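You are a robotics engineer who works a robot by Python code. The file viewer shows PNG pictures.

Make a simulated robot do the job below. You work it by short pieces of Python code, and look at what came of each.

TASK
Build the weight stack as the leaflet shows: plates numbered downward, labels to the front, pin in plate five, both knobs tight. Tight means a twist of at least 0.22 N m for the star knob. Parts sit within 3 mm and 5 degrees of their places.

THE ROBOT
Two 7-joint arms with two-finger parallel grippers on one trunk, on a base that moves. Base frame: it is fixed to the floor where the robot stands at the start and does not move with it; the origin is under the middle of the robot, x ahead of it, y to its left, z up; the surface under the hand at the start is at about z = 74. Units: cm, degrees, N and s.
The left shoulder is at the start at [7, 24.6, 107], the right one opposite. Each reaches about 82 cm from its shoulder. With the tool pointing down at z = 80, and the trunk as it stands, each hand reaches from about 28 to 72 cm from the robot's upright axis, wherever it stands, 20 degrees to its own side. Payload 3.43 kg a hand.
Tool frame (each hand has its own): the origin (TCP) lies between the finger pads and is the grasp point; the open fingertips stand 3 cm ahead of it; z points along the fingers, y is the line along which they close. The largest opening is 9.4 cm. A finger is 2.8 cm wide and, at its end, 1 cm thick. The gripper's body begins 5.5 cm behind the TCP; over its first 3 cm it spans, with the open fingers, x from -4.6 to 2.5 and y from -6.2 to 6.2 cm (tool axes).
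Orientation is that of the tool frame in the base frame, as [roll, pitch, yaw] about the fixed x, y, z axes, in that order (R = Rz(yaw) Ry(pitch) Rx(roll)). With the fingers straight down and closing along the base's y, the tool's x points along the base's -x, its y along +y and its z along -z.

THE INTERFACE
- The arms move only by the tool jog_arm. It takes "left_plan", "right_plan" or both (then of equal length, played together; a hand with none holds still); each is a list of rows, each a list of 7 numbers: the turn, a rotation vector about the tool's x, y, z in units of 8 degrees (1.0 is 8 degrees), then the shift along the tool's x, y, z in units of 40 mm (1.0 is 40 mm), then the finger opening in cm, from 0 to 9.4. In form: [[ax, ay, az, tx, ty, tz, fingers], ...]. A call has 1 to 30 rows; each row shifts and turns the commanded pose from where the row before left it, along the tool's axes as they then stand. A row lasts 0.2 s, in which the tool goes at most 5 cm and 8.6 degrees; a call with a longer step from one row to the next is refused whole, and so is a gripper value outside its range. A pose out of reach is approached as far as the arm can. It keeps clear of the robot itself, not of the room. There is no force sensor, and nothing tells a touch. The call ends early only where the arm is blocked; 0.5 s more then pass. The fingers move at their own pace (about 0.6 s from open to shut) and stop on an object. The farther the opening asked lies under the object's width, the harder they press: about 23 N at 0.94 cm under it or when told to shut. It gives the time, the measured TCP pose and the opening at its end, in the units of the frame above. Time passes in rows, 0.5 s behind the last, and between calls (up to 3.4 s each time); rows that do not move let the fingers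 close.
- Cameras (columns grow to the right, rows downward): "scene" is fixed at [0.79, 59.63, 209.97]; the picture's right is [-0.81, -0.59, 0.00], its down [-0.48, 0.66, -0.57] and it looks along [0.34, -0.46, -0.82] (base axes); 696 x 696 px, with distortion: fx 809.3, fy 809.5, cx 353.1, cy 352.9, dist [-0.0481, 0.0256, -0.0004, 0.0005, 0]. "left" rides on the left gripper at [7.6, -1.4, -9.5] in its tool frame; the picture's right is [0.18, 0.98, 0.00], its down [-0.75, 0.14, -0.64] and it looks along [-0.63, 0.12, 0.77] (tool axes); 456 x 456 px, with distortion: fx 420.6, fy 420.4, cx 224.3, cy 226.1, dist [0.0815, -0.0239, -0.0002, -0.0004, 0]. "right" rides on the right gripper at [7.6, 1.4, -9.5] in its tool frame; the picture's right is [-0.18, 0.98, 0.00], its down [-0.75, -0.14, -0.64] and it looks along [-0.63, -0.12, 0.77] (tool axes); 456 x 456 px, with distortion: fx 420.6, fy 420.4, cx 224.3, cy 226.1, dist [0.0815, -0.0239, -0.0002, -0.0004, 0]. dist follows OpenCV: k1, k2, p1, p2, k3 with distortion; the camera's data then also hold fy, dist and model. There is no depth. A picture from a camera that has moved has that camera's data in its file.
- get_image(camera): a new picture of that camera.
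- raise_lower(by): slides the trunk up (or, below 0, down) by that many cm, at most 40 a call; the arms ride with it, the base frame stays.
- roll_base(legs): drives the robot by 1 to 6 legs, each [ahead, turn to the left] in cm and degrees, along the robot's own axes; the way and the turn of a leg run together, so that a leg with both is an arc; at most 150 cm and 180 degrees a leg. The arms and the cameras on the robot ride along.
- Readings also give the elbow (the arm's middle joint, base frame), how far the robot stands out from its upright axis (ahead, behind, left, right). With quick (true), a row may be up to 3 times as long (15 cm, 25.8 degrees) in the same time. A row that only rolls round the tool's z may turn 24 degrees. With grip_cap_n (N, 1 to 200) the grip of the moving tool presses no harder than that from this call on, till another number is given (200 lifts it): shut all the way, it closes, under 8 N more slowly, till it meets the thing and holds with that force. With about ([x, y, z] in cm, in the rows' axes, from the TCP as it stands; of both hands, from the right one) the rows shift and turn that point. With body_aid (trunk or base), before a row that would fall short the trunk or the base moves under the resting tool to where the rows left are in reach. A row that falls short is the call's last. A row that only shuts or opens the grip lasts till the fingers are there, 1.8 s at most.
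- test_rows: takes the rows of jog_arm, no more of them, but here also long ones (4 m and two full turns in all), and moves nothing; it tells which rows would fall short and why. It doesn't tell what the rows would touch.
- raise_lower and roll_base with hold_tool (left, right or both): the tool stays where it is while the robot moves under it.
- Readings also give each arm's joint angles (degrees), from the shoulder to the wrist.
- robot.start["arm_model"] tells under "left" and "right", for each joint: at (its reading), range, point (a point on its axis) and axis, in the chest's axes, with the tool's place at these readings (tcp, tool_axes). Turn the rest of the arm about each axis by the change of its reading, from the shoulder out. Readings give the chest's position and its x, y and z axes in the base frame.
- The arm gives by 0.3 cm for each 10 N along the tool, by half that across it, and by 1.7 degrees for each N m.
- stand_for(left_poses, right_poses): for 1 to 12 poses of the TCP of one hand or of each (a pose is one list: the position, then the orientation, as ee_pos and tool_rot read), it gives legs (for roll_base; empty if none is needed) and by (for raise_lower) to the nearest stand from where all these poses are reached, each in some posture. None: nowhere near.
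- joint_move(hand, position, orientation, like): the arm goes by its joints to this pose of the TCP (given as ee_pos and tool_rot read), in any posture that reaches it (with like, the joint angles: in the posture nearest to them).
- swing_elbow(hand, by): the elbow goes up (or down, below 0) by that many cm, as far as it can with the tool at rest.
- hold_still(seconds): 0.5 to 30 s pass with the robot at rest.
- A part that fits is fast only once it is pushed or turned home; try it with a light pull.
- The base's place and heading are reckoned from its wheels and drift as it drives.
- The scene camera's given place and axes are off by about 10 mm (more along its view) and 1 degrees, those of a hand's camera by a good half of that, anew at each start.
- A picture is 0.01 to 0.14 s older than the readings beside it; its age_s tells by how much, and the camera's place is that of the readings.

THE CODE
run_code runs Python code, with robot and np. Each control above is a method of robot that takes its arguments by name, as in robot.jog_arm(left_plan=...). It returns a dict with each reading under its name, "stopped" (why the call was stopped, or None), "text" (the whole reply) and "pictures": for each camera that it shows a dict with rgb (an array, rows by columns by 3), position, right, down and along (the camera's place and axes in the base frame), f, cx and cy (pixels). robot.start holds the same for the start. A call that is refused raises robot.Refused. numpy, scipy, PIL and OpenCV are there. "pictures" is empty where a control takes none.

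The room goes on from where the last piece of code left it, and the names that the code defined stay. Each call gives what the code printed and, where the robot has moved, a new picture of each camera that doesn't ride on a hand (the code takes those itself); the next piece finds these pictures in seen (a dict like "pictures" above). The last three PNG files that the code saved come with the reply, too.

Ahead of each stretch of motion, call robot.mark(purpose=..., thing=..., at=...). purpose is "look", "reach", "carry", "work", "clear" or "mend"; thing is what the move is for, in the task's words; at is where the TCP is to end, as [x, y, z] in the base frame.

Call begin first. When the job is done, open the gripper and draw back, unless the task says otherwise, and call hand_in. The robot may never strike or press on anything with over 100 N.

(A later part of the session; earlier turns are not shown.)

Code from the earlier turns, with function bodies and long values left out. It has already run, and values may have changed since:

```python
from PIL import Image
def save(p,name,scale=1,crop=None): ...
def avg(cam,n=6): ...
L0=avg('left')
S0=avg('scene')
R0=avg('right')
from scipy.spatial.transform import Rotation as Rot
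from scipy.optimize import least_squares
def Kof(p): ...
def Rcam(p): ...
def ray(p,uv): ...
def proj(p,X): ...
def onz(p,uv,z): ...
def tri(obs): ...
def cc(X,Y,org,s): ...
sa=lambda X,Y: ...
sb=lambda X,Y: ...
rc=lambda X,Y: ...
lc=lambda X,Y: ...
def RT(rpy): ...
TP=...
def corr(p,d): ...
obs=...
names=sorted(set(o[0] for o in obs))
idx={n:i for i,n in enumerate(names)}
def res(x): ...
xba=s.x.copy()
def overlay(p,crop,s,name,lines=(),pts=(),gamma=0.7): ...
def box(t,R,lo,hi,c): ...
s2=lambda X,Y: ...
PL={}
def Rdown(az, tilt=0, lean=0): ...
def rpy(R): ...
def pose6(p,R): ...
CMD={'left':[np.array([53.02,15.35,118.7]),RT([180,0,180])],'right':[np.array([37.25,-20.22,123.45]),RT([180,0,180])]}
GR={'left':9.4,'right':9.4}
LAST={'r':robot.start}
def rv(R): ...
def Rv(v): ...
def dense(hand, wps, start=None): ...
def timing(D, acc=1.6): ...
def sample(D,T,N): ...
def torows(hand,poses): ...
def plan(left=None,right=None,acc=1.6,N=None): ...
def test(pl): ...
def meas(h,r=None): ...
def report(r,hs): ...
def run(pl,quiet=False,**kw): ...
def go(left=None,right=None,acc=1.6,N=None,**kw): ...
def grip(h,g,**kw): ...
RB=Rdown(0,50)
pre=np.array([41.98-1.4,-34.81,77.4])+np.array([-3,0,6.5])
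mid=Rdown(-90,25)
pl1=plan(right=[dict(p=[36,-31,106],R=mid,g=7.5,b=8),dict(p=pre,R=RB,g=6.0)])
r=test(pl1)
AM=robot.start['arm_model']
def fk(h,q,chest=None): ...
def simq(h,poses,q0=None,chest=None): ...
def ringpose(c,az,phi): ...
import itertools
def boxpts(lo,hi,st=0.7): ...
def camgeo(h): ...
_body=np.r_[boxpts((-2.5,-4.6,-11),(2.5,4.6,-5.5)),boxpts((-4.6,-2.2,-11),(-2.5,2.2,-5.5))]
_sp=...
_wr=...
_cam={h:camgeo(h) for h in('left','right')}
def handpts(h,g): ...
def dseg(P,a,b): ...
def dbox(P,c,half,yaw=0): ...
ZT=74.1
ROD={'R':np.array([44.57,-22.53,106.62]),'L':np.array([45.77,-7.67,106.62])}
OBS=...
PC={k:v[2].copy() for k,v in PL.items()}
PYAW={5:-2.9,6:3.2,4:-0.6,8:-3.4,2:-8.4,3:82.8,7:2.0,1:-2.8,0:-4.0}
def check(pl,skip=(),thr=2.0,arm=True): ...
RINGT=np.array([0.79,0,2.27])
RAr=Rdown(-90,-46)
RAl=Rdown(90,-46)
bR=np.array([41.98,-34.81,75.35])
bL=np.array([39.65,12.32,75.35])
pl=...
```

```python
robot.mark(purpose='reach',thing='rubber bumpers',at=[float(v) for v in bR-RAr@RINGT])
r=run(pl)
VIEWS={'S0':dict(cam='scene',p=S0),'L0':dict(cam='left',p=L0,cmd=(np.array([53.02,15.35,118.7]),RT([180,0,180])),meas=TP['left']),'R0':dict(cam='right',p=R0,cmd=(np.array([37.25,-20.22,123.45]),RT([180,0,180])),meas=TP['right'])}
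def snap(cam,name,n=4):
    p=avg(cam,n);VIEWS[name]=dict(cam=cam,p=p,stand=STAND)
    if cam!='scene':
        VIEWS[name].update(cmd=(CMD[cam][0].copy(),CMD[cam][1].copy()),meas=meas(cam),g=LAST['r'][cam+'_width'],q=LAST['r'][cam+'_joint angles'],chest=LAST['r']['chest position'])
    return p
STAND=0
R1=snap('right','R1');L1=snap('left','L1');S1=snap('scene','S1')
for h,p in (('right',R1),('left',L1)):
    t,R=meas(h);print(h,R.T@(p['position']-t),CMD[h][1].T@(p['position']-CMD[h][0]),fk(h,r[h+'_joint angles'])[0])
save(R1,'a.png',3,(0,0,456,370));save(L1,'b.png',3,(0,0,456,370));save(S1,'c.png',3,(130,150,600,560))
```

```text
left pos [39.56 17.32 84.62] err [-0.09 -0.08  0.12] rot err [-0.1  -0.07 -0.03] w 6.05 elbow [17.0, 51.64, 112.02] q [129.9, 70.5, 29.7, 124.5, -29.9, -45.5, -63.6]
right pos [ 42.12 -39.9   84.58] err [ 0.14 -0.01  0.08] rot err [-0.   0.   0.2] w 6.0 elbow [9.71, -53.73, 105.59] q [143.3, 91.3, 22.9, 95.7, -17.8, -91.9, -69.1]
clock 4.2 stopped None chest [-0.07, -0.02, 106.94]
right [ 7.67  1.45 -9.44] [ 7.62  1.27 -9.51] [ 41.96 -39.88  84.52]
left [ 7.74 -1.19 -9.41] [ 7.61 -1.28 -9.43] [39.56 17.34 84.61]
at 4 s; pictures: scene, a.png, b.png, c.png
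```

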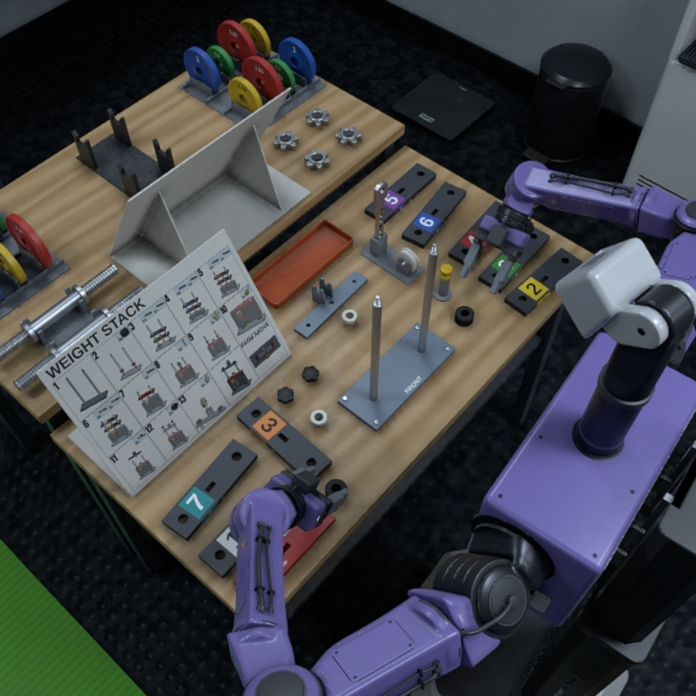

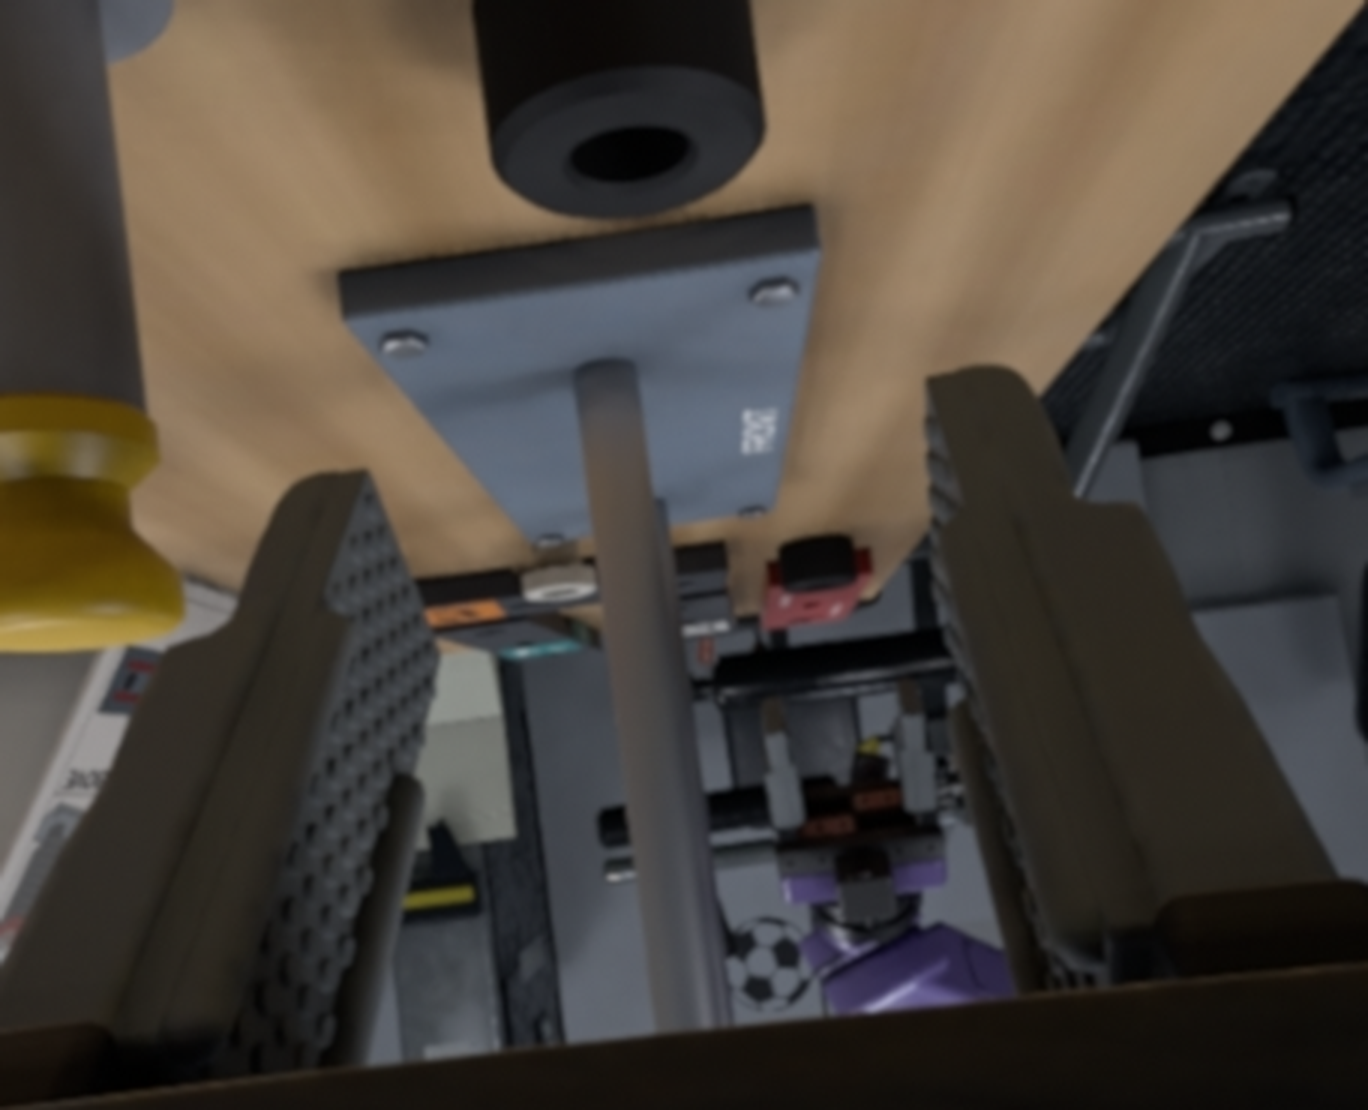

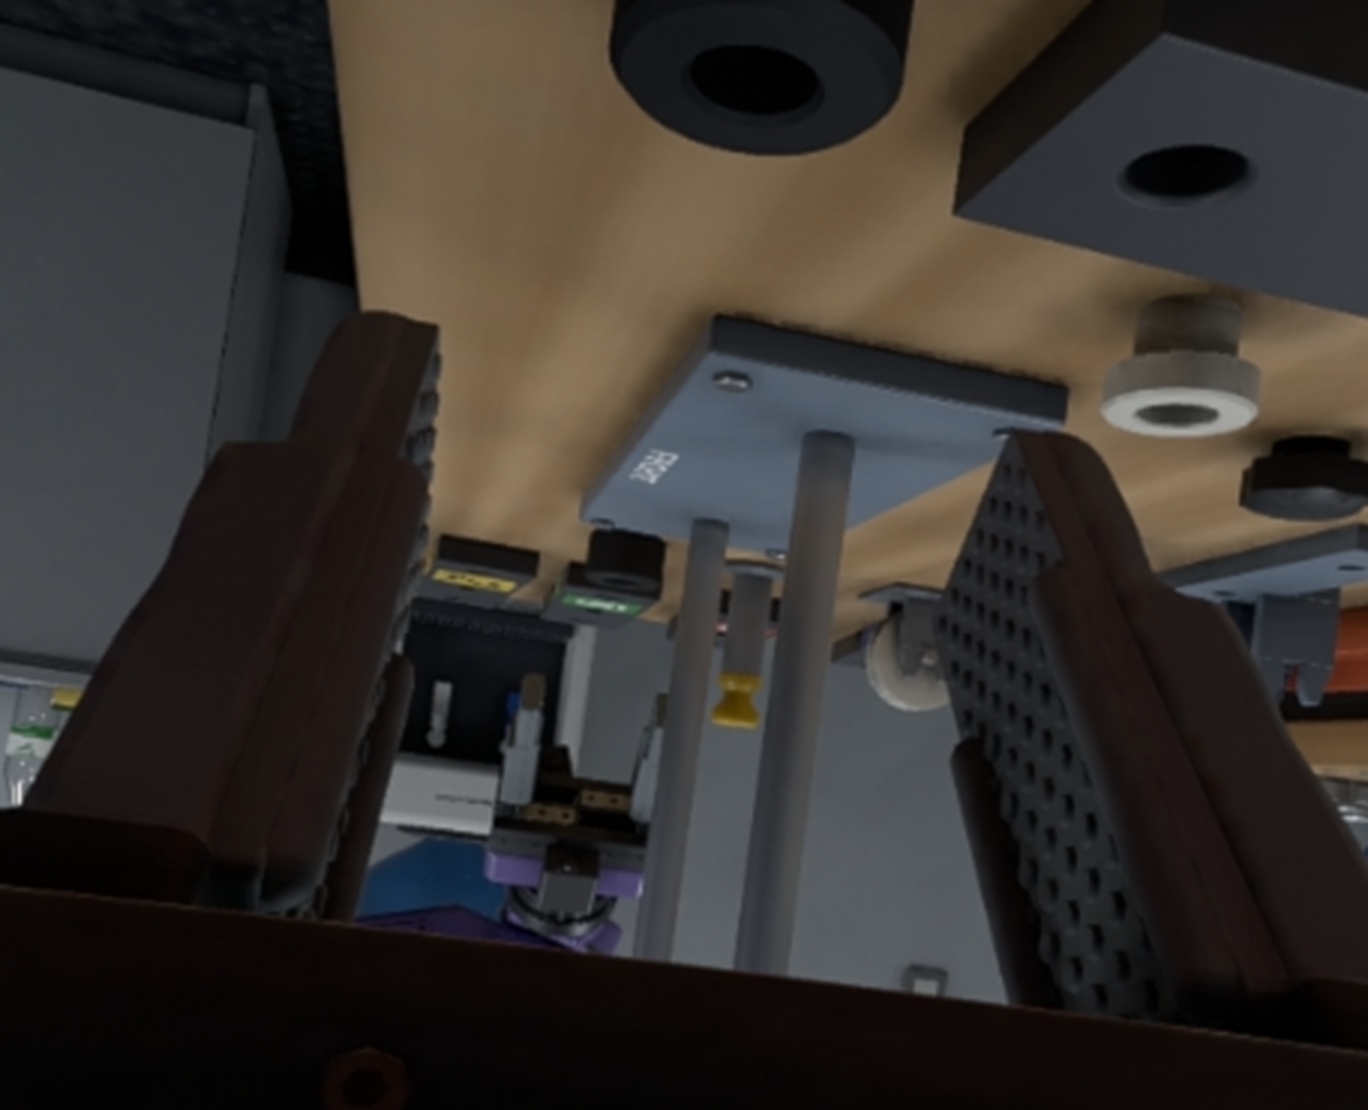

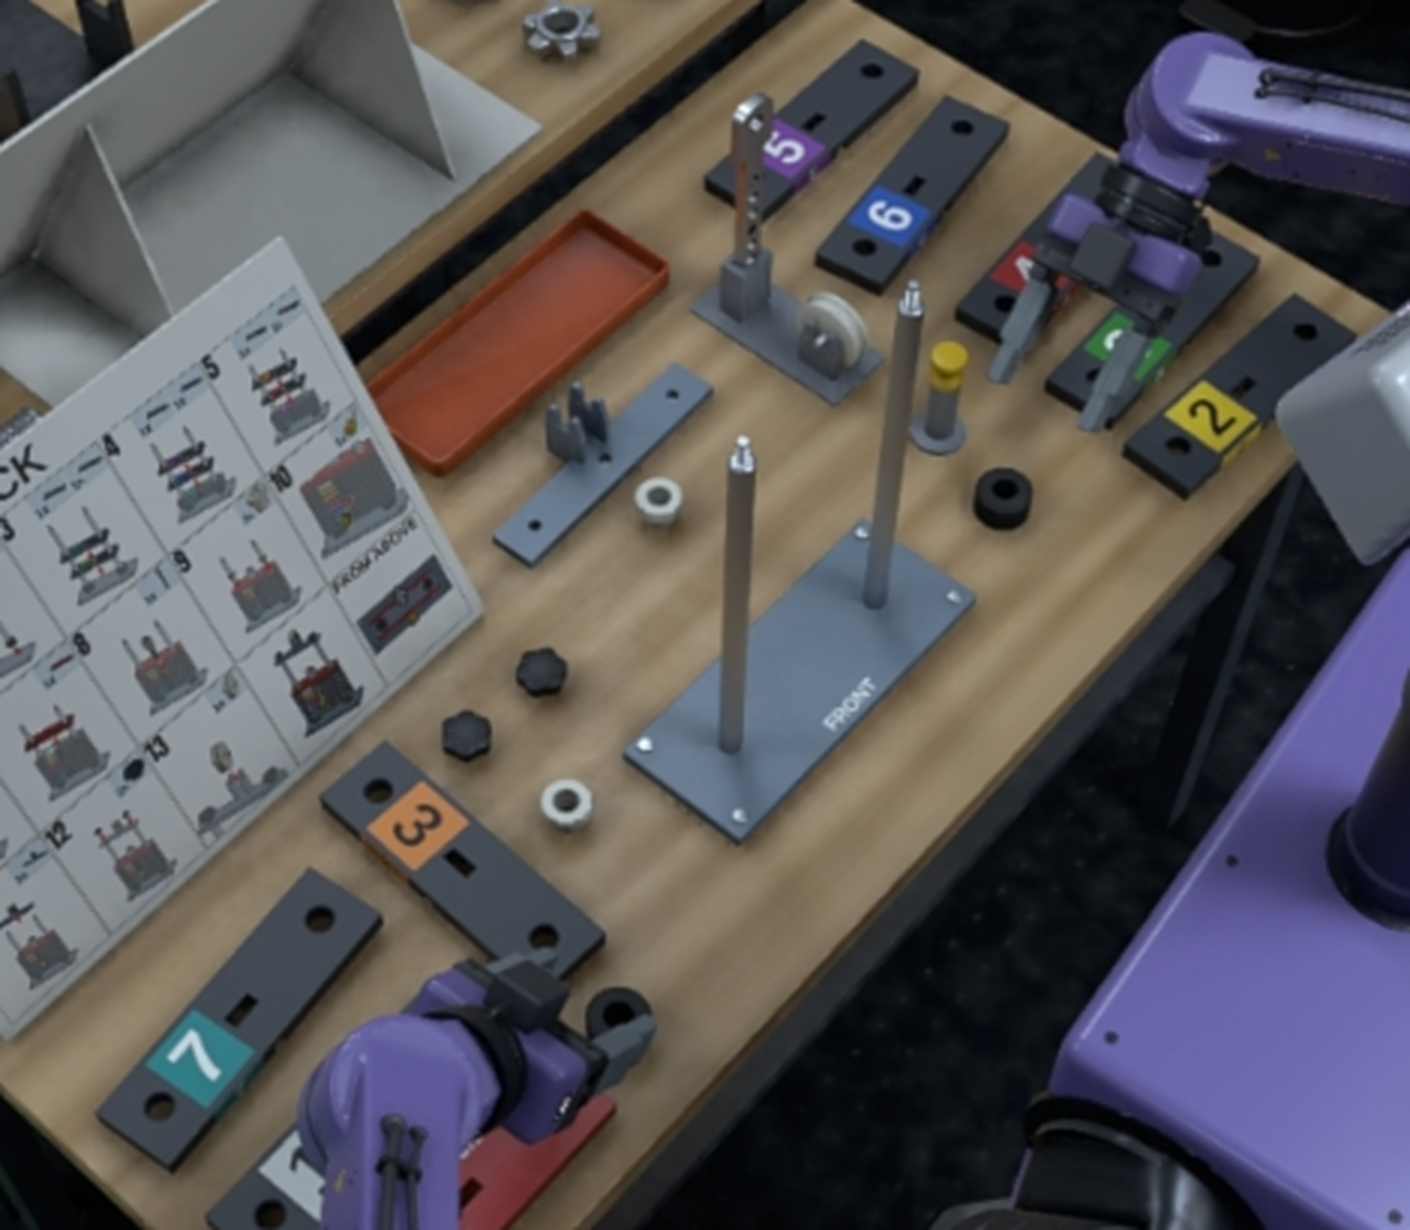

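```python
from scipy.ndimage import map_coordinates, gaussian_filter
def nomM(h):
    s=1 if h=='right' else -1
    M=np.array([[-0.1815*s,-0.7537,-0.6317],[0.9834,-0.139*s,-0.1166*s],[0,-0.6423,0.7664]]);u,_,vt=np.linalg.svd(M)
    return np.array([7.6,1.4*s,-9.5]),u@vt
CAL={'scene':xba[:6].copy(),'left':np.zeros(6),'right':np.zeros(6),'wleft':np.zeros(6),'wright':np.zeros(6),'st1':np.zeros(3),'st2':np.zeros(3)}
DV={}
PIV=np.array([45,-15,95.])
def toolworld(h,pose,stand,cal=None):
    cal=cal or CAL;p,R=pose;w=cal['w'+h];Q=Rv(np.radians(w[3:]));p=PIV+Q@(p-PIV)+w[:3];R=Q@R
    if stand:
        w=cal['st%d'%stand];Q=Rv([0,0,np.radians(w[2])]);p=PIV+Q@(p-PIV)+[w[0],w[1],0];R=Q@R
    return p,R
def tocmd(h,p,R):
    if STAND:
        w=CAL['st%d'%STAND];Q=Rv([0,0,np.radians(w[2])]);p=PIV+Q.T@(p-PIV-[w[0],w[1],0]);R=Q.T@R
    w=CAL['w'+h];Q=Rv(np.radians(w[3:]));return PIV+Q.T@(p-PIV-w[:3]),Q.T@R
def mount(h,cal=None):
    cal=cal or CAL;c,M=nomM(h);d=cal[h];return c+M@d[:3],M@Rv(np.radians(d[3:]))
def mk(p,pos,R):
    q=dict(p);q['position']=pos;q['right'],q['down'],q['along']=R.T;q['R']=R;return q
def Rcam(p):
    if 'R' in p: return p['R']
    M=np.array([p['right'],p['down'],p['along']],float).T;u,s,vt=np.linalg.svd(M);return u@vt
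def toolof(name,cal=None,dv=None):
    V=VIEWS[name];p,R=toolworld(V['cam'],V['cmd'],V.get('stand',0),cal);d=(dv if dv is not None else DV).get(name)
    if d is not None: p=p+d[:3];R=Rv(np.radians(d[3:]))@R
    return p,R
def cam(name,cal=None,dv=None):
    cal=cal or CAL;V=VIEWS[name]
    if V['cam']=='scene':
        R=Rcam(S0);d=cal['scene'];return mk(V['p'],S0['position']+R@d[:3],R@Rv(np.radians(d[3:])))
    p,R=toolof(name,cal,dv);c,M=mount(V['cam'],cal);return mk(V['p'],p+R@c,R@M)
def tcam(name):
    V=VIEWS[name];c,M=mount(V['cam']);return mk(V['p'],c,M)
OB=[(n,{'S':'S0','L':'L0','R':'R0'}[c],uv,0.5) for n,c,uv in obs if n!='knob1']
t3=lambda X,Y:cc(X,Y,(0,0),3);s3=lambda X,Y:cc(X,Y,(130,150),3)
def add(view,f,sig=0.7,**k):
    for n,uv in k.items(): OB.append((n,view,f(*uv),sig))
add('R1',t3,baseBR=(343,319),baseBRb=(339,271),baseFR=(820,246),baseFRb=(812,204),screwBR=(404,345),screwFR=(774,292),screwFL=(752,514),screwBL=(550,543),bumpR=(629,153),bushL=(559,587))
add('L1',t3,baseFL=(711,350),baseFLb=(714,315),baseBL=(1066,423),baseBLb=(1066,386),baseFR=(581,518),screwFL=(732,382),screwFR=(601,526),screwBR=(777,555),bumpL=(754,79),bushL=(1178,413),p3holeB=(1186,174),p3c3=(1166,35),p3c4=(955,214))
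add('S1',s3,0.5,baseBL=(623,751),baseFL=(738,835),baseFR=(975,595),screwBL=(645,744),screwFL=(739,815))
add('S0',sb,0.5,bumpL=(1117,710),p3holeB=(967,554),p3c3=(961,672),p3c4=(1090,550))
GP={'zt':74.1,'bx':45.17,'by':-15.1,'byaw':-4.6,'bl':12.5,'bw':5,'bz':74.9,'sl':11.3,'sw':3.9,'sz':75.1,'rh':7.47,'rz':106.6,'pz':75.7}
def derived(G):
    Q=Rv([0,0,np.radians(G['byaw'])]);c=np.array([G['bx'],G['by'],0]);D={}
    for a,sx in (('F',-1),('B',1)):
        for b,sy in (('R',-1),('L',1)):
            D['base'+a+b]=c+Q@[sx*G['bw'],sy*G['bl'],G['bz']];D['base'+a+b+'b']=c+Q@[sx*G['bw'],sy*G['bl'],G['zt']];D['screw'+a+b]=c+Q@[sx*G['sw'],sy*G['sl'],G['sz']]
    D['rodRtip']=c+Q@[0,-G['rh'],G['rz']];D['rodLtip']=c+Q@[0,G['rh'],G['rz']]
    return D
PT={n:xba[19:].reshape(-1,3)[idx[n]].copy() for n in names}
EXTRA=[]
from scipy.sparse import lil_matrix
def BA(verbose=True):
    global CAL,DV,GP
    dn=derived(GP);free=sorted(set(o[0] for o in OB)-set(dn));vs=sorted(set(o[1] for o in OB if VIEWS[o[1]]['cam']!='scene'))
    for n in free:
        if n not in PT:
            oo=[(cam(o[1]),o[2]) for o in OB if o[0]==n];PT[n]=tri(oo)[0] if len(oo)>1 else onz(*oo[0],75.7)
    ck=list(CAL);gk=list(GP);byv={}
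    for o in OB: byv.setdefault(o[1],[]).append(o)
    x0=np.concatenate([CAL[k] for k in ck]+[[GP[k] for k in gk]]+[DV.get(v,np.zeros(6)) for v in vs]+[PT[n] for n in free])
    def un(x):
        i=0;cal={}
        for k in ck: cal[k]=x[i:i+len(CAL[k])];i+=len(CAL[k])
        G=dict(zip(gk,x[i:i+len(gk)]));i+=len(gk);dv={v:x[i+6*j:i+6*j+6] for j,v in enumerate(vs)};i+=6*len(vs)
        P=derived(G);P.update({n:x[i+3*j:i+3*j+3] for j,n in enumerate(free)});return cal,G,dv,P
    def f(x,detail=False):
        cal,G,dv,P=un(x);r=[];det=[]
        for v,oo in byv.items():
            e=proj(cam(v,cal,dv),np.array([P[o[0]] for o in oo]))-np.array([o[2] for o in oo])
            r.append((e/np.array([o[3] for o in oo])[:,None]).ravel())
            if detail: det+=[(v,o[0],x_) for o,x_ in zip(oo,e)]
        if detail: return det
        r=[np.concatenate(r)];r[0]=np.sign(r[0])*np.sqrt(2*4*(np.sqrt(1+r[0]**2/4)-1)+1e-18)
        r+=[cal['scene']/[.7,.7,1.5,.8,.8,.8],cal['left']/[.4,.4,.6,.5,.5,.5],cal['right']/[.4,.4,.6,.5,.5,.5],cal['wleft']/[.06,.06,.06,.07,.07,.07],cal['wright']/[.04,.04,.04,.05,.05,.05],cal['st1']/1.5,cal['st2']/1.5]
        r+=[dv[v]/np.array([.04,.04,.04,.08,.08,.08])/VIEWS[v].get('loose',1) for v in vs]
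        e=[(P[n][2]-G['pz'])/0.015 for n in free if n[0]=='p' and n[1].isdigit()]
        e+=[(P['bushR'][2]-P['bushL'][2])/0.02,(P['bumpR'][2]-P['bumpL'][2])/0.02,(G['rh']-7.5)/0.1]
        for g in EXTRA: e+=list(g(cal,G,dv,P))
        return np.concatenate(r+[np.array(e)])
    s=least_squares(f,x0,x_scale='jac',max_nfev=30)
    CAL,GP,dv,P=un(s.x);DV.update(dv);PT.update(P)
    C=np.linalg.pinv(s.jac.T@s.jac);sd=un(np.sqrt(np.abs(np.diag(C))))
    if verbose:
        print('cost',round(s.cost,1),'n',len(s.fun)-len(s.x))
        for k in ck: print(k,CAL[k],'+-',sd[0][k])
        print({k:(round(float(GP[k]),2),round(float(sd[1][k]),2)) for k in gk})
        print('dv',{v:dv[v] for v in vs})
        print('big',[(v,n,e) for v,n,e in f(s.x,True) if np.abs(e).max()>0.9])
BA()
for n in ('bumpR','bumpL','rodRtip','rodLtip','bushL','bushR','pintop'): print(n,PT[n])
```

```text
cost 31.4 n 100
scene [-1.04  0.43 -0.21 -0.65  0.08 -0.04] +- [0.34 0.43 0.5  0.15 0.12 0.13]
left [-0.27  0.07  0.23 -0.13 -0.12 -0.29] +- [0.15 0.23 0.17 0.15 0.2  0.17]
right [ 0.2  -0.33 -0.09  0.18 -0.1   0.09] +- [0.12 0.21 0.2  0.12 0.15 0.14]
wleft [-0.01 -0.01  0.01 -0.01 -0.    0.02] +- [0.06 0.06 0.06 0.07 0.07 0.07]
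wright [ 0.    0.   -0.    0.    0.01 -0.  ] +- [0.04 0.04 0.04 0.05 0.05 0.05]
st1 [ 0. -0.  0.] +- [1.5 1.5 1.5]
st2 [ 0. -0. -0.] +- [1.5 1.5 1.5]
{'zt': (74.0, 0.17), 'bx': (45.22, 0.09), 'by': (-14.76, 0.08), 'byaw': (-4.96, 0.17), 'bl': (12.39, 0.06), 'bw': (4.9, 0.03), 'bz': (74.94, 0.18), 'sl': (11.24, 0.05), 'sw': (3.99, 0.03), 'sz': (75.27, 0.18), 'rh': (7.48, 0.04), 'rz': (106.56, 0.25), 'pz': (75.57, 0.17)}
dv {'L0': array([-0.  ,  0.  ,  0.01, -0.  ,  0.01,  0.01]), 'L1': array([-0.  , -0.01, -0.  , -0.01, -0.  , -0.01]), 'R0': array([ 0.  ,  0.  ,  0.  , -0.01,  0.02, -0.03]), 'R1': array([ 0.  , -0.  , -0.  ,  0.02, -0.01,  0.03])}
big [('R0', 'screwFR', array([-0.04, -1.66])), ('R1', 'bushL', array([0.73, 1.53])), ('S1', 'baseFL', array([0.34, 0.98]))]
bumpR [ 42.04 -34.52  76.28]
bumpL [39.88 12.72 76.28]
rodRtip [ 44.58 -22.22 106.56]
rodLtip [ 45.87  -7.31 106.56]
bushL [51.37  2.85 76.18]
bushR [ 60.86 -20.02  76.18]
pintop [ 49.19 -37.63  82.24]
at 4 s; pictures: none, as the robot has not moved
```

```python
OB[:]=[o for o in OB if not (o[1]=='R0' and o[0]=='screwFR')]
GP.update(fx=1.2,fd=0.0,fz=3.0)
FING=[('right',6.0,t3(364,470),t3(928,378)),('left',6.0,t3(436,326),t3(1012,433)),('right',9.4,rc(293,656),rc(1460,460)),('left',9.4,lc(181,193),lc(773,303))]
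def fing(cal,G,dv,P):
    e=[]
    for h,g,a,b in FING:
        c,M=mount(h,cal);p=mk(R0,c,M)
        e+=list((proj(p,np.array([[G['fx'],-g/2-G['fd'],G['fz']],[G['fx'],g/2+G['fd'],G['fz']]]))-np.array([a,b])).ravel()/1.2)
    return e+[(G['fx']-1.2)/0.5,G['fd']/0.1,(G['fz']-3)/0.1]
EXTRA[:]=[fing]
BA();print(np.array(fing(CAL,GP,DV,PT))*1.2)
for n in ('bumpR','bumpL','rodRtip','rodLtip','bushL','bushR','pintop'): print(n,PT[n])
def circ(c,r,n=40,R=np.eye(3)):
    a=np.linspace(0,2*np.pi,n+1);return np.array(c)+np.c_[r*np.cos(a),r*np.sin(a),0*a]@R.T
def ringlines(c,ro,ri,z0,z1): return [(circ([c[0],c[1],z1],ri),'red'),(circ([c[0],c[1],z1],ro),'yellow'),(circ([c[0],c[1],z0],ro),'yellow')]
def rodlines():
    o=[]
    for k in 'RL':
        t=PT['rod%stip'%k];o+=[(circ([t[0],t[1],z],0.7),'cyan') for z in np.r_[GP['bz'],np.arange(78,105,4)]]+[([t,t-[0,0,2]],'cyan')]
    return o
def baselines(): return [([PT['base'+k] for k in('FL','FR','BR','BL','FL')],'lime'),([PT['base'+k+'b'] for k in('FL','FR','BR','BL','FL')],'lime')]
overlay(cam('R1'),(90,0,330,260),5,'a.png',ringlines(PT['bumpR'],1.7,0.8,GP['zt'],PT['bumpR'][2])+rodlines()+baselines(),gamma=0.55)
overlay(cam('L1'),(160,0,400,260),5,'b.png',ringlines(PT['bumpL'],1.7,0.8,GP['zt'],PT['bumpR'][2])+rodlines()+baselines(),gamma=0.55)
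save(S1,'c.png',10,(195,245,300,385))
```

```text
cost 31.0 n 114
scene [-0.8   0.37 -0.34 -0.66 -0.02 -0.14] +- [0.31 0.41 0.37 0.14 0.11 0.11]
left [-0.38  0.09  0.16 -0.12  0.05 -0.43] +- [0.05 0.13 0.12 0.13 0.14 0.14]
right [ 0.16 -0.26 -0.1   0.19 -0.03  0.02] +- [0.05 0.13 0.12 0.11 0.12 0.12]
wleft [-0.01 -0.01  0.04  0.01 -0.    0.01] +- [0.06 0.06 0.05 0.06 0.07 0.07]
wright [ 0.01  0.   -0.02 -0.01  0.    0.  ] +- [0.04 0.04 0.04 0.05 0.05 0.05]
st1 [-0. -0. -0.] +- [1.5 1.5 1.5]
st2 [-0.  0. -0.] +- [1.5 1.5 1.5]
{'zt': (74.04, 0.11), 'bx': (45.23, 0.06), 'by': (-14.77, 0.06), 'byaw': (-4.87, 0.13), 'bl': (12.39, 0.05), 'bw': (4.9, 0.02), 'bz': (74.98, 0.11), 'sl': (11.23, 0.05), 'sw': (4.01, 0.02), 'sz': (75.31, 0.11), 'rh': (7.47, 0.04), 'rz': (106.64, 0.17), 'pz': (75.58, 0.12), 'fx': (1.31, 0.11), 'fd': (0.12, 0.04), 'fz': (2.99, 0.09)}
dv {'L0': array([-0.01,  0.01,  0.  ,  0.02,  0.02,  0.01]), 'L1': array([-0.  , -0.01,  0.01, -0.02, -0.02, -0.02]), 'R0': array([ 0.  ,  0.01, -0.  , -0.02,  0.01, -0.02]), 'R1': array([ 0.  , -0.01, -0.01,  0.  ,  0.  ,  0.03])}
big [('R1', 'bushL', array([0.62, 1.46])), ('L1', 'baseBLb', array([0.69, 0.92])), ('S1', 'baseFL', array([0.36, 1.01]))]
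[ 0.28 -0.   -0.07 -0.62  0.75  0.03 -0.05 -1.54 -0.16  0.33 -0.26  0.63 -1.08  1.48  0.15 -0.43  0.26  1.46 -0.06]
bumpR [ 42.09 -34.53  76.32]
bumpL [39.81 12.72 76.32]
rodRtip [ 44.6  -22.22 106.64]
rodLtip [ 45.86  -7.33 106.64]
bushL [51.38  2.85 76.21]
bushR [ 60.92 -20.    76.21]
pintop [ 49.26 -37.63  82.31]
at 4 s; pictures: a.png, b.png, c.png
```

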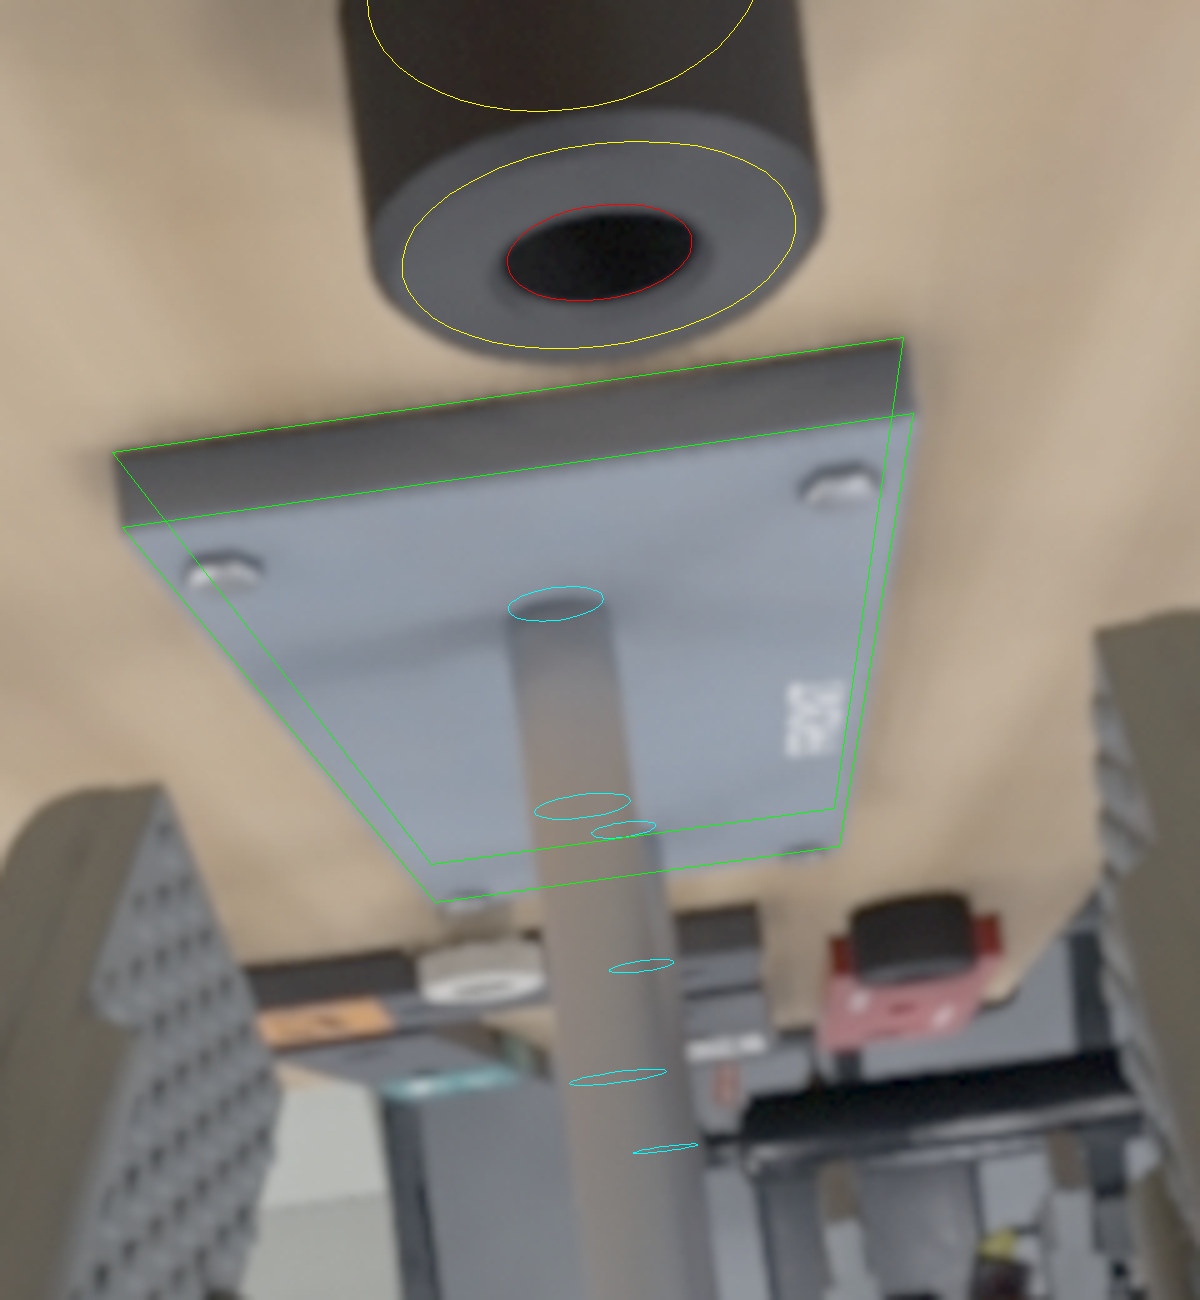

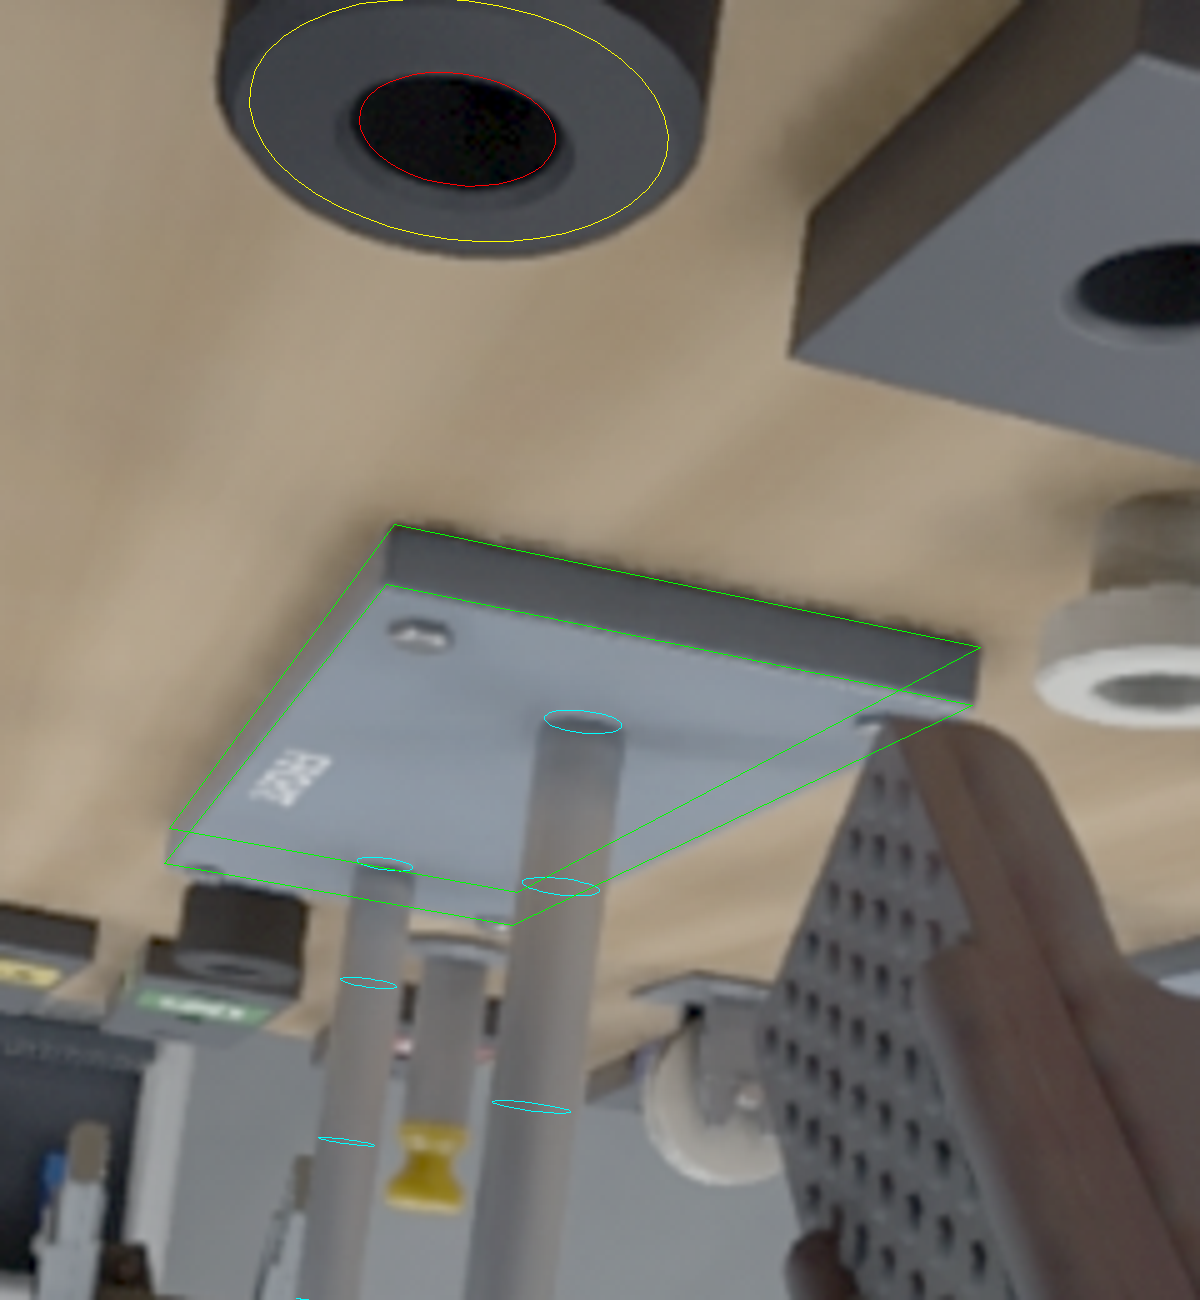

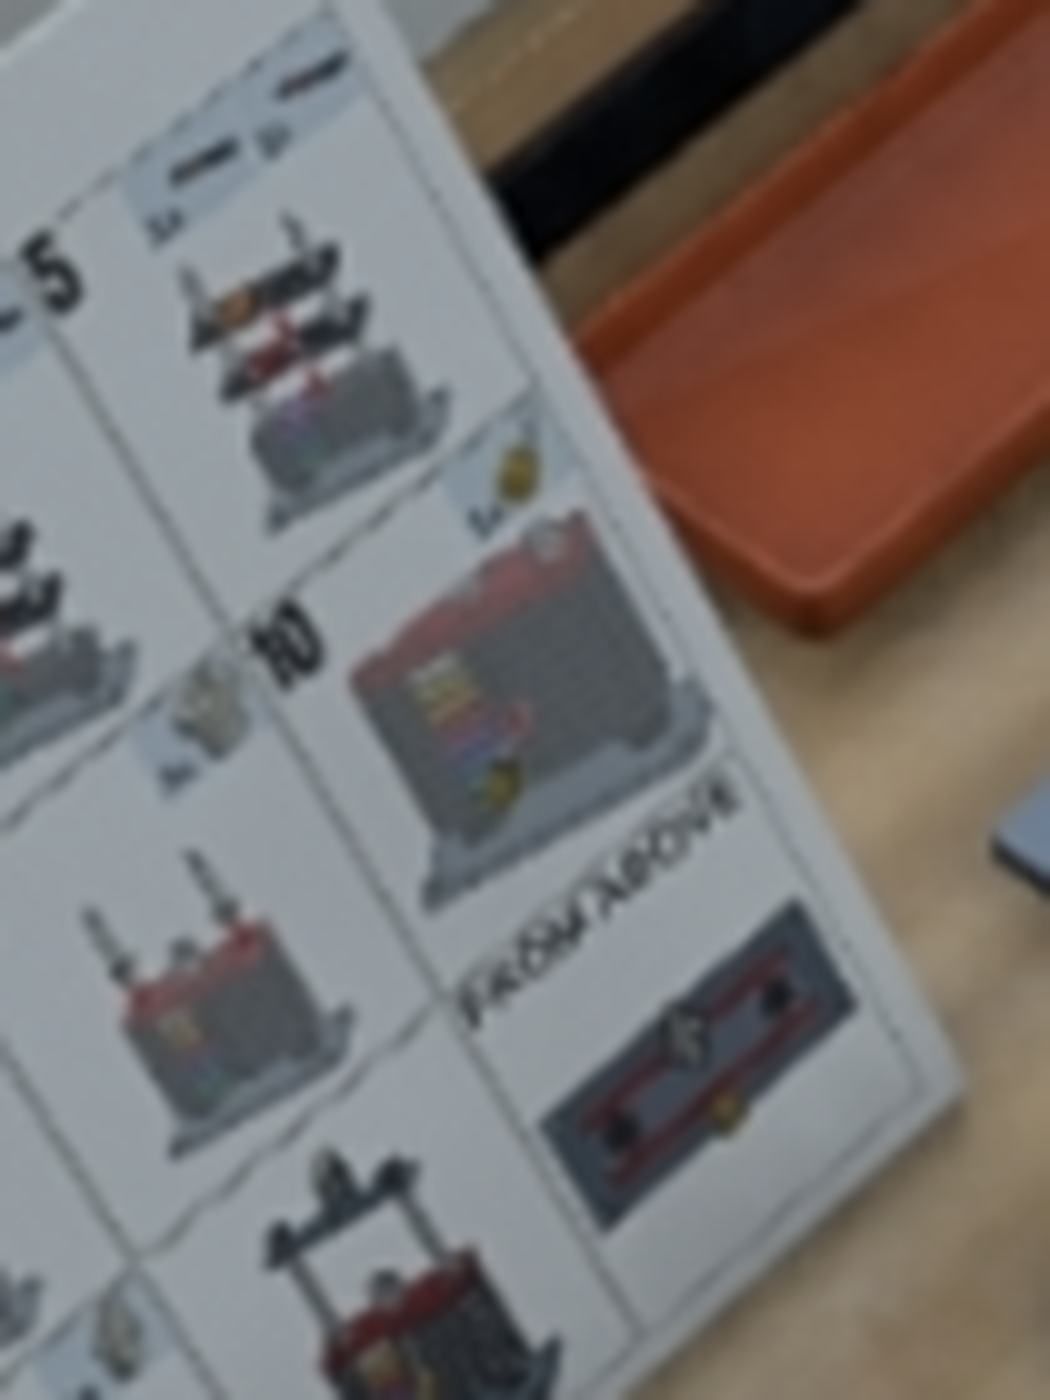

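```python
def prep(p):
    if 'gimg' not in p: p['gimg']=gaussian_filter(p['rgb'].astype(float),(0.5,0.5,0))
    return p['gimg']
def edges(p,uv,nrm,w,pol=0):
    im=prep(p);ts=np.arange(-w-1,w+1.01,0.25);Q=uv[:,None,:]+ts[None,:,None]*nrm[:,None,:]
    prof=np.stack([map_coordinates(im[...,k],[Q[...,1],Q[...,0]],order=1,mode='nearest') for k in range(3)],-1)
    d=prof[:,8:]-prof[:,:-8];g=np.linalg.norm(d,axis=-1)
    if np.any(pol!=0):
        pol=np.broadcast_to(pol,(len(uv),));g=g*((d.sum(-1)*pol[:,None])>=0)
    t=ts[4:-4];i=(g*np.exp(-0.5*(t/(1.3*w))**2)).argmax(1);m=g[np.arange(len(i)),i]
    wt=np.clip(g-0.6*m[:,None],0,None)*(np.abs(t[None]-t[i][:,None])<=1.6);off=(wt*t).sum(1)/np.maximum(wt.sum(1),1e-9)
    H,W_=im.shape[:2];E=uv+off[:,None]*nrm
    ok=(i>0)&(i<len(t)-1)&(E[:,0]>2)&(E[:,0]<W_-3)&(E[:,1]>2)&(E[:,1]<H-3)
    return E,m*ok
def efit(items,x0,ws=(5,3,2),prior=None,thr=8,verbose=True,fs=0.4):
    # items: (camera, f) with f(x)->(points, tangents[, polarity]); pol +1: brighter on the side normal=(t_v,-t_u)
    x=np.array(x0,float)
    for w in ws:
        data=[]
        for p,f in items:
            prep(p);o=f(x);X,T=o[:2];uv=proj(p,X);t=proj(p,X+0.02*T)-uv;t/=np.linalg.norm(t,axis=1)[:,None]+1e-12;n=np.c_[t[:,1],-t[:,0]]
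            E,m=edges(p,uv,n,w,o[2] if len(o)>2 else 0);ok=m>thr
            if 'mask' in p: ok&=p['mask'][np.clip(E[:,1].round().astype(int),0,p['mask'].shape[0]-1),np.clip(E[:,0].round().astype(int),0,p['mask'].shape[1]-1)]
            data.append((p,f,E[ok],n[ok],ok))
        def r(x):
            o=[((proj(p,f(x)[0][ok])-E)*n).sum(1) for p,f,E,n,ok in data if ok.any()]
            return np.concatenate(o+([np.atleast_1d(prior(x))] if prior else []))
        s=least_squares(r,x,loss='cauchy',f_scale=max(fs,w/6));x=s.x
    if verbose: print('efit',np.round(x,3).tolist(),'n',[int(d[4].sum()) for d in data],'med',round(float(np.median(np.abs(s.fun))),2))
    efit.data=data;efit.s=s
    return x
def cpts(c,r,a0=0,a1=360,n=40,R=np.eye(3)):
    a=np.radians(np.linspace(a0,a1,n,endpoint=False));return np.array(c)+np.c_[r*np.cos(a),r*np.sin(a),0*a]@R.T,np.c_[-np.sin(a),np.cos(a),0*a]@R.T
def spts(A,B,n=20,m=0.06):
    A=np.array(A,float);B=np.array(B,float);return A+np.linspace(m,1-m,n)[:,None]*(B-A),np.tile((B-A)/np.linalg.norm(B-A),(n,1))
def cat(*L): return tuple(np.concatenate([l[i] for l in L]) for i in range(2))
def sil(p,A,B,r,n=20,sides=(1,-1)):
    A=np.array(A,float);B=np.array(B,float);a=(B-A)/np.linalg.norm(B-A);v=p['position']-A;v=v-a*(v@a);d=np.linalg.norm(v);v/=d;s=np.cross(a,v);c=r/d
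    return cat(*[spts(A+r*(c*v+k*np.sqrt(1-c*c)*s),B+r*(c*v+k*np.sqrt(1-c*c)*s),n,0) for k in sides])
cR1,cL1,cR0,cL0,cS1=[cam(n) for n in('R1','L1','R0','L0','S1')]
tR,tL=PT['rodRtip'],PT['rodLtip']
efit([(cR1,lambda x:sil(cR1,[x[0],tR[1],75.5],[x[0],tR[1],79],x[1]))],[tR[0],0.8])
efit([(cL1,lambda x:sil(cL1,[x[0],tL[1],75.5],[x[0],tL[1],86],x[1]))],[tL[0],0.8])
efit([(cR0,lambda x:sil(cR0,[tR[0],x[0],84],[tR[0],x[0],103],x[1]))],[tR[1],0.8])
for c,n in ((cR1,'bumpR'),(cL1,'bumpL')):
    b=PT[n];efit([(c,lambda x:cpts([x[0],x[1],b[2]],x[2]))],[b[0],b[1],0.82]);efit([(c,lambda x:sil(c,[x[0],b[1],74.3],[x[0],b[1],76],x[1]))],[b[0],2])
for c,n in ((cL1,'p3holeB'),(cL0,'p7a'),(cL0,'p7b'),(cL0,'p3hole'),(cR0,'p8hole'),(cS1,'p7a'),(cS1,'p7b')):
    b=PT[n];print(n,b,end=' ');efit([(c,lambda x:cpts([x[0],x[1],b[2]],x[2]))],[b[0],b[1],0.9],ws=(3,2))
b=PT['p3holeB'];overlay(cL1,(350,25,440,90),12,'a.png',[(circ(b,0.85),'red'),(circ(b,1.0),'yellow')],gamma=0.5)
overlay(cR0,(195,125,235,175),20,'b.png',[(circ(tR-[0,0,1.9],0.8),'red'),(circ(tR,0.25),'yellow')],gamma=1)
```

```text
efit [44.601, 0.787] n [39] med 0.06
efit [45.883, 0.788] n [40] med 0.08
efit [-22.219, 0.773] n [39] med 0.05
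efit [42.091, -34.489, 0.836] n [40] med 0.33
efit [42.088, 1.972] n [36] med 0.06
efit [39.808, 12.678, 0.852] n [40] med 0.22
efit [39.807, 1.984] n [12] med 0.07
p3holeB [46.82 11.11 75.58] efit [46.757, 11.199, 0.849] n [40] med 0.29
p7a [58.76 18.18 75.58] efit [58.804, 18.206, 0.931] n [40] med 0.1
p7b [58.32 33.15 75.58] efit [58.359, 33.155, 0.928] n [40] med 0.06
p3hole [61.77  9.05 75.58] efit [61.784, 9.098, 0.932] n [40] med 0.07
p8hole [ 42.11 -47.56  75.58] efit [42.184, -47.615, 0.871] n [40] med 0.1
p7a [58.76 18.18 75.58] efit [58.747, 18.234, 0.898] n [40] med 0.03
p7b [58.32 33.15 75.58] efit [58.314, 33.218, 0.903] n [40] med 0.03
at 4 s; pictures: a.png, b.png
```

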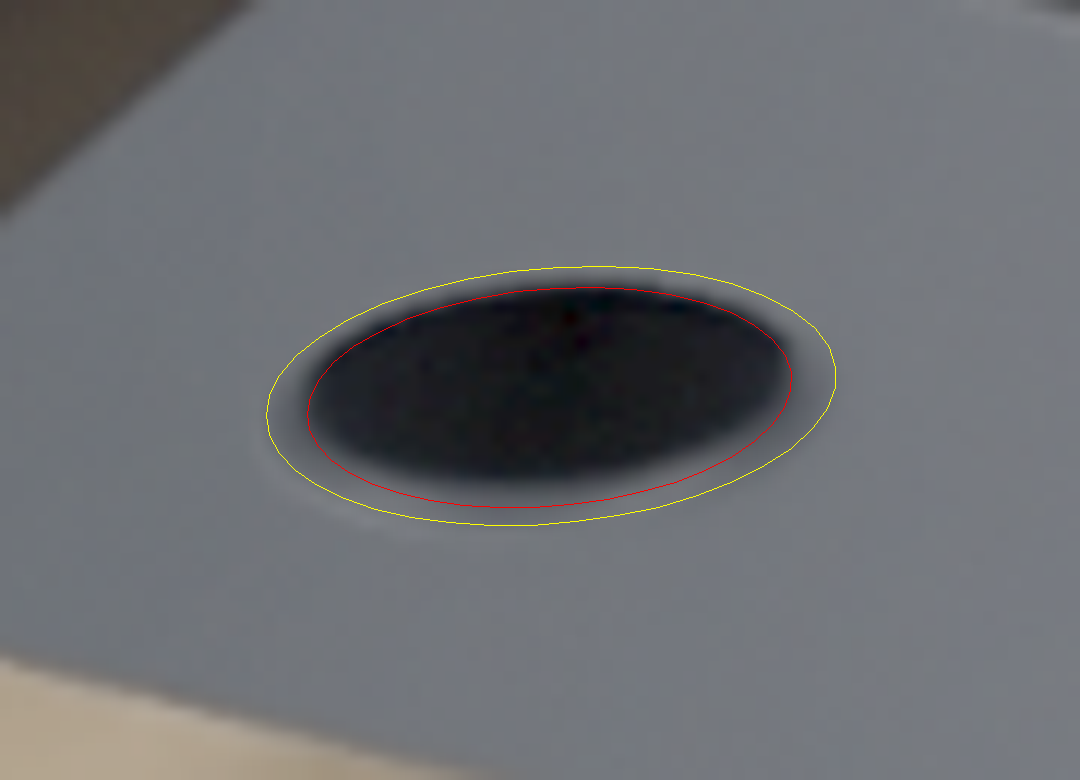

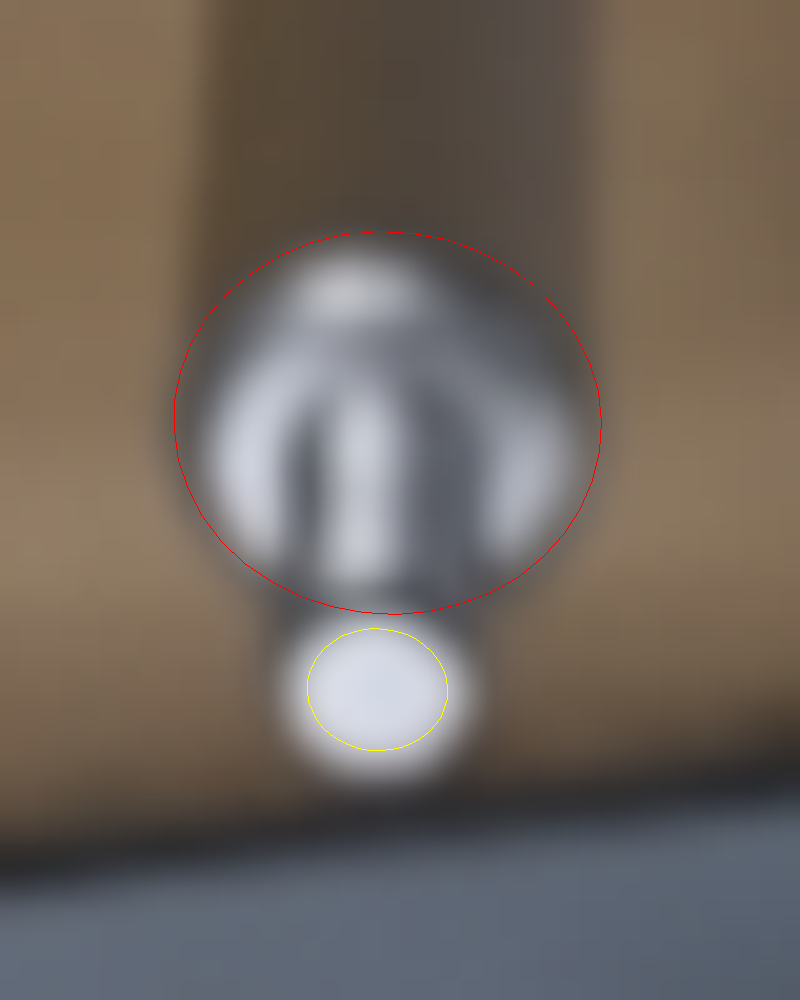

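```python
ZT=74.02
ROD['R'][:]=PT['rodRtip'];ROD['L'][:]=PT['rodLtip']
def W(h,p,R=None,**k):
    R=R if R is not None else toolworld(h,CMD[h],STAND)[1]
    q,Q=tocmd(h,np.array(p,float),R);return dict(p=q,R=Q,**k)
def now(h): return toolworld(h,CMD[h],STAND)
corner=np.array([1.4,0,3.0])
gR=np.array([42.09,-34.5,ZT+0.35])-RAr@corner;gL=np.array([39.81,12.69,ZT+0.35])-RAl@corner
pl=plan(right=[W('right',gR+[0,-0.8,2.5],RAr,g=5.5,b=2),W('right',gR,RAr,v=1.5)],left=[W('left',gL+[0,0.8,2.5],RAl,g=5.4,b=2),W('left',gL,RAl,v=1.5)])
check(pl,thr=1.5)
for h in pl: pl[h]+=[pl[h][-1],(pl[h][-1][0],pl[h][-1][1],3.0)]
robot.mark(purpose='reach',thing='rubber bumpers',at=gR.tolist())
r=run(pl)
R2=snap('right','R2');L2=snap('left','L2')
def pair(a,b,name,crop=(0,0,456,340),s=2,gamma=0.7):
    o=[np.array(Image.fromarray((255*(p['rgb']/255.)**gamma).astype(np.uint8)).crop(crop).resize(((crop[2]-crop[0])*s,(crop[3]-crop[1])*s),Image.BICUBIC)) for p in(a,b)]
    Image.fromarray(np.hstack(o)).save(name)
pair(L2,R2,'a.png')
```

```text
left 5 rows; near: {('finger', 'plate3'): (0.64, 4), ('finger', 'table'): (0.31, 4), ('finger', 'plate0'): (1.38, 4), ('cam', 'plate0'): (1.47, 4)}
  q end [110.83  59.55  36.59 119.27 -29.36 -30.25 -74.97] elbow [ 22.9   48.68 110.49] max ik err 0.02
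right 5 rows; near: {('finger', 'table'): (0.36, 4)}
  q end [128.11  77.8   19.13  96.94 -11.47 -68.77 -89.63] elbow [ 14.2  -52.74 109.11] max ik err 0.02
left pos [39.81 13.78 77.34] err [-0.02 -0.1  -0.08] rot err [-0.09  0.2   0.39] w 2.95 elbow [22.94, 48.49, 110.43] q [110.8, 59.4, 36.4, 119.4, -29.2, -29.9, -75.0]
right pos [ 42.17 -35.69  77.49] err [ 0.08 -0.01  0.02] rot err [0.19 0.07 0.17] w 3.88 elbow [14.25, -52.58, 108.96] q [127.8, 78.1, 19.7, 96.9, -11.6, -69.3, -89.3]
clock 6.2 stopped None chest [-0.07, -0.01, 106.94]
at 6 s; pictures: scene, a.png
```

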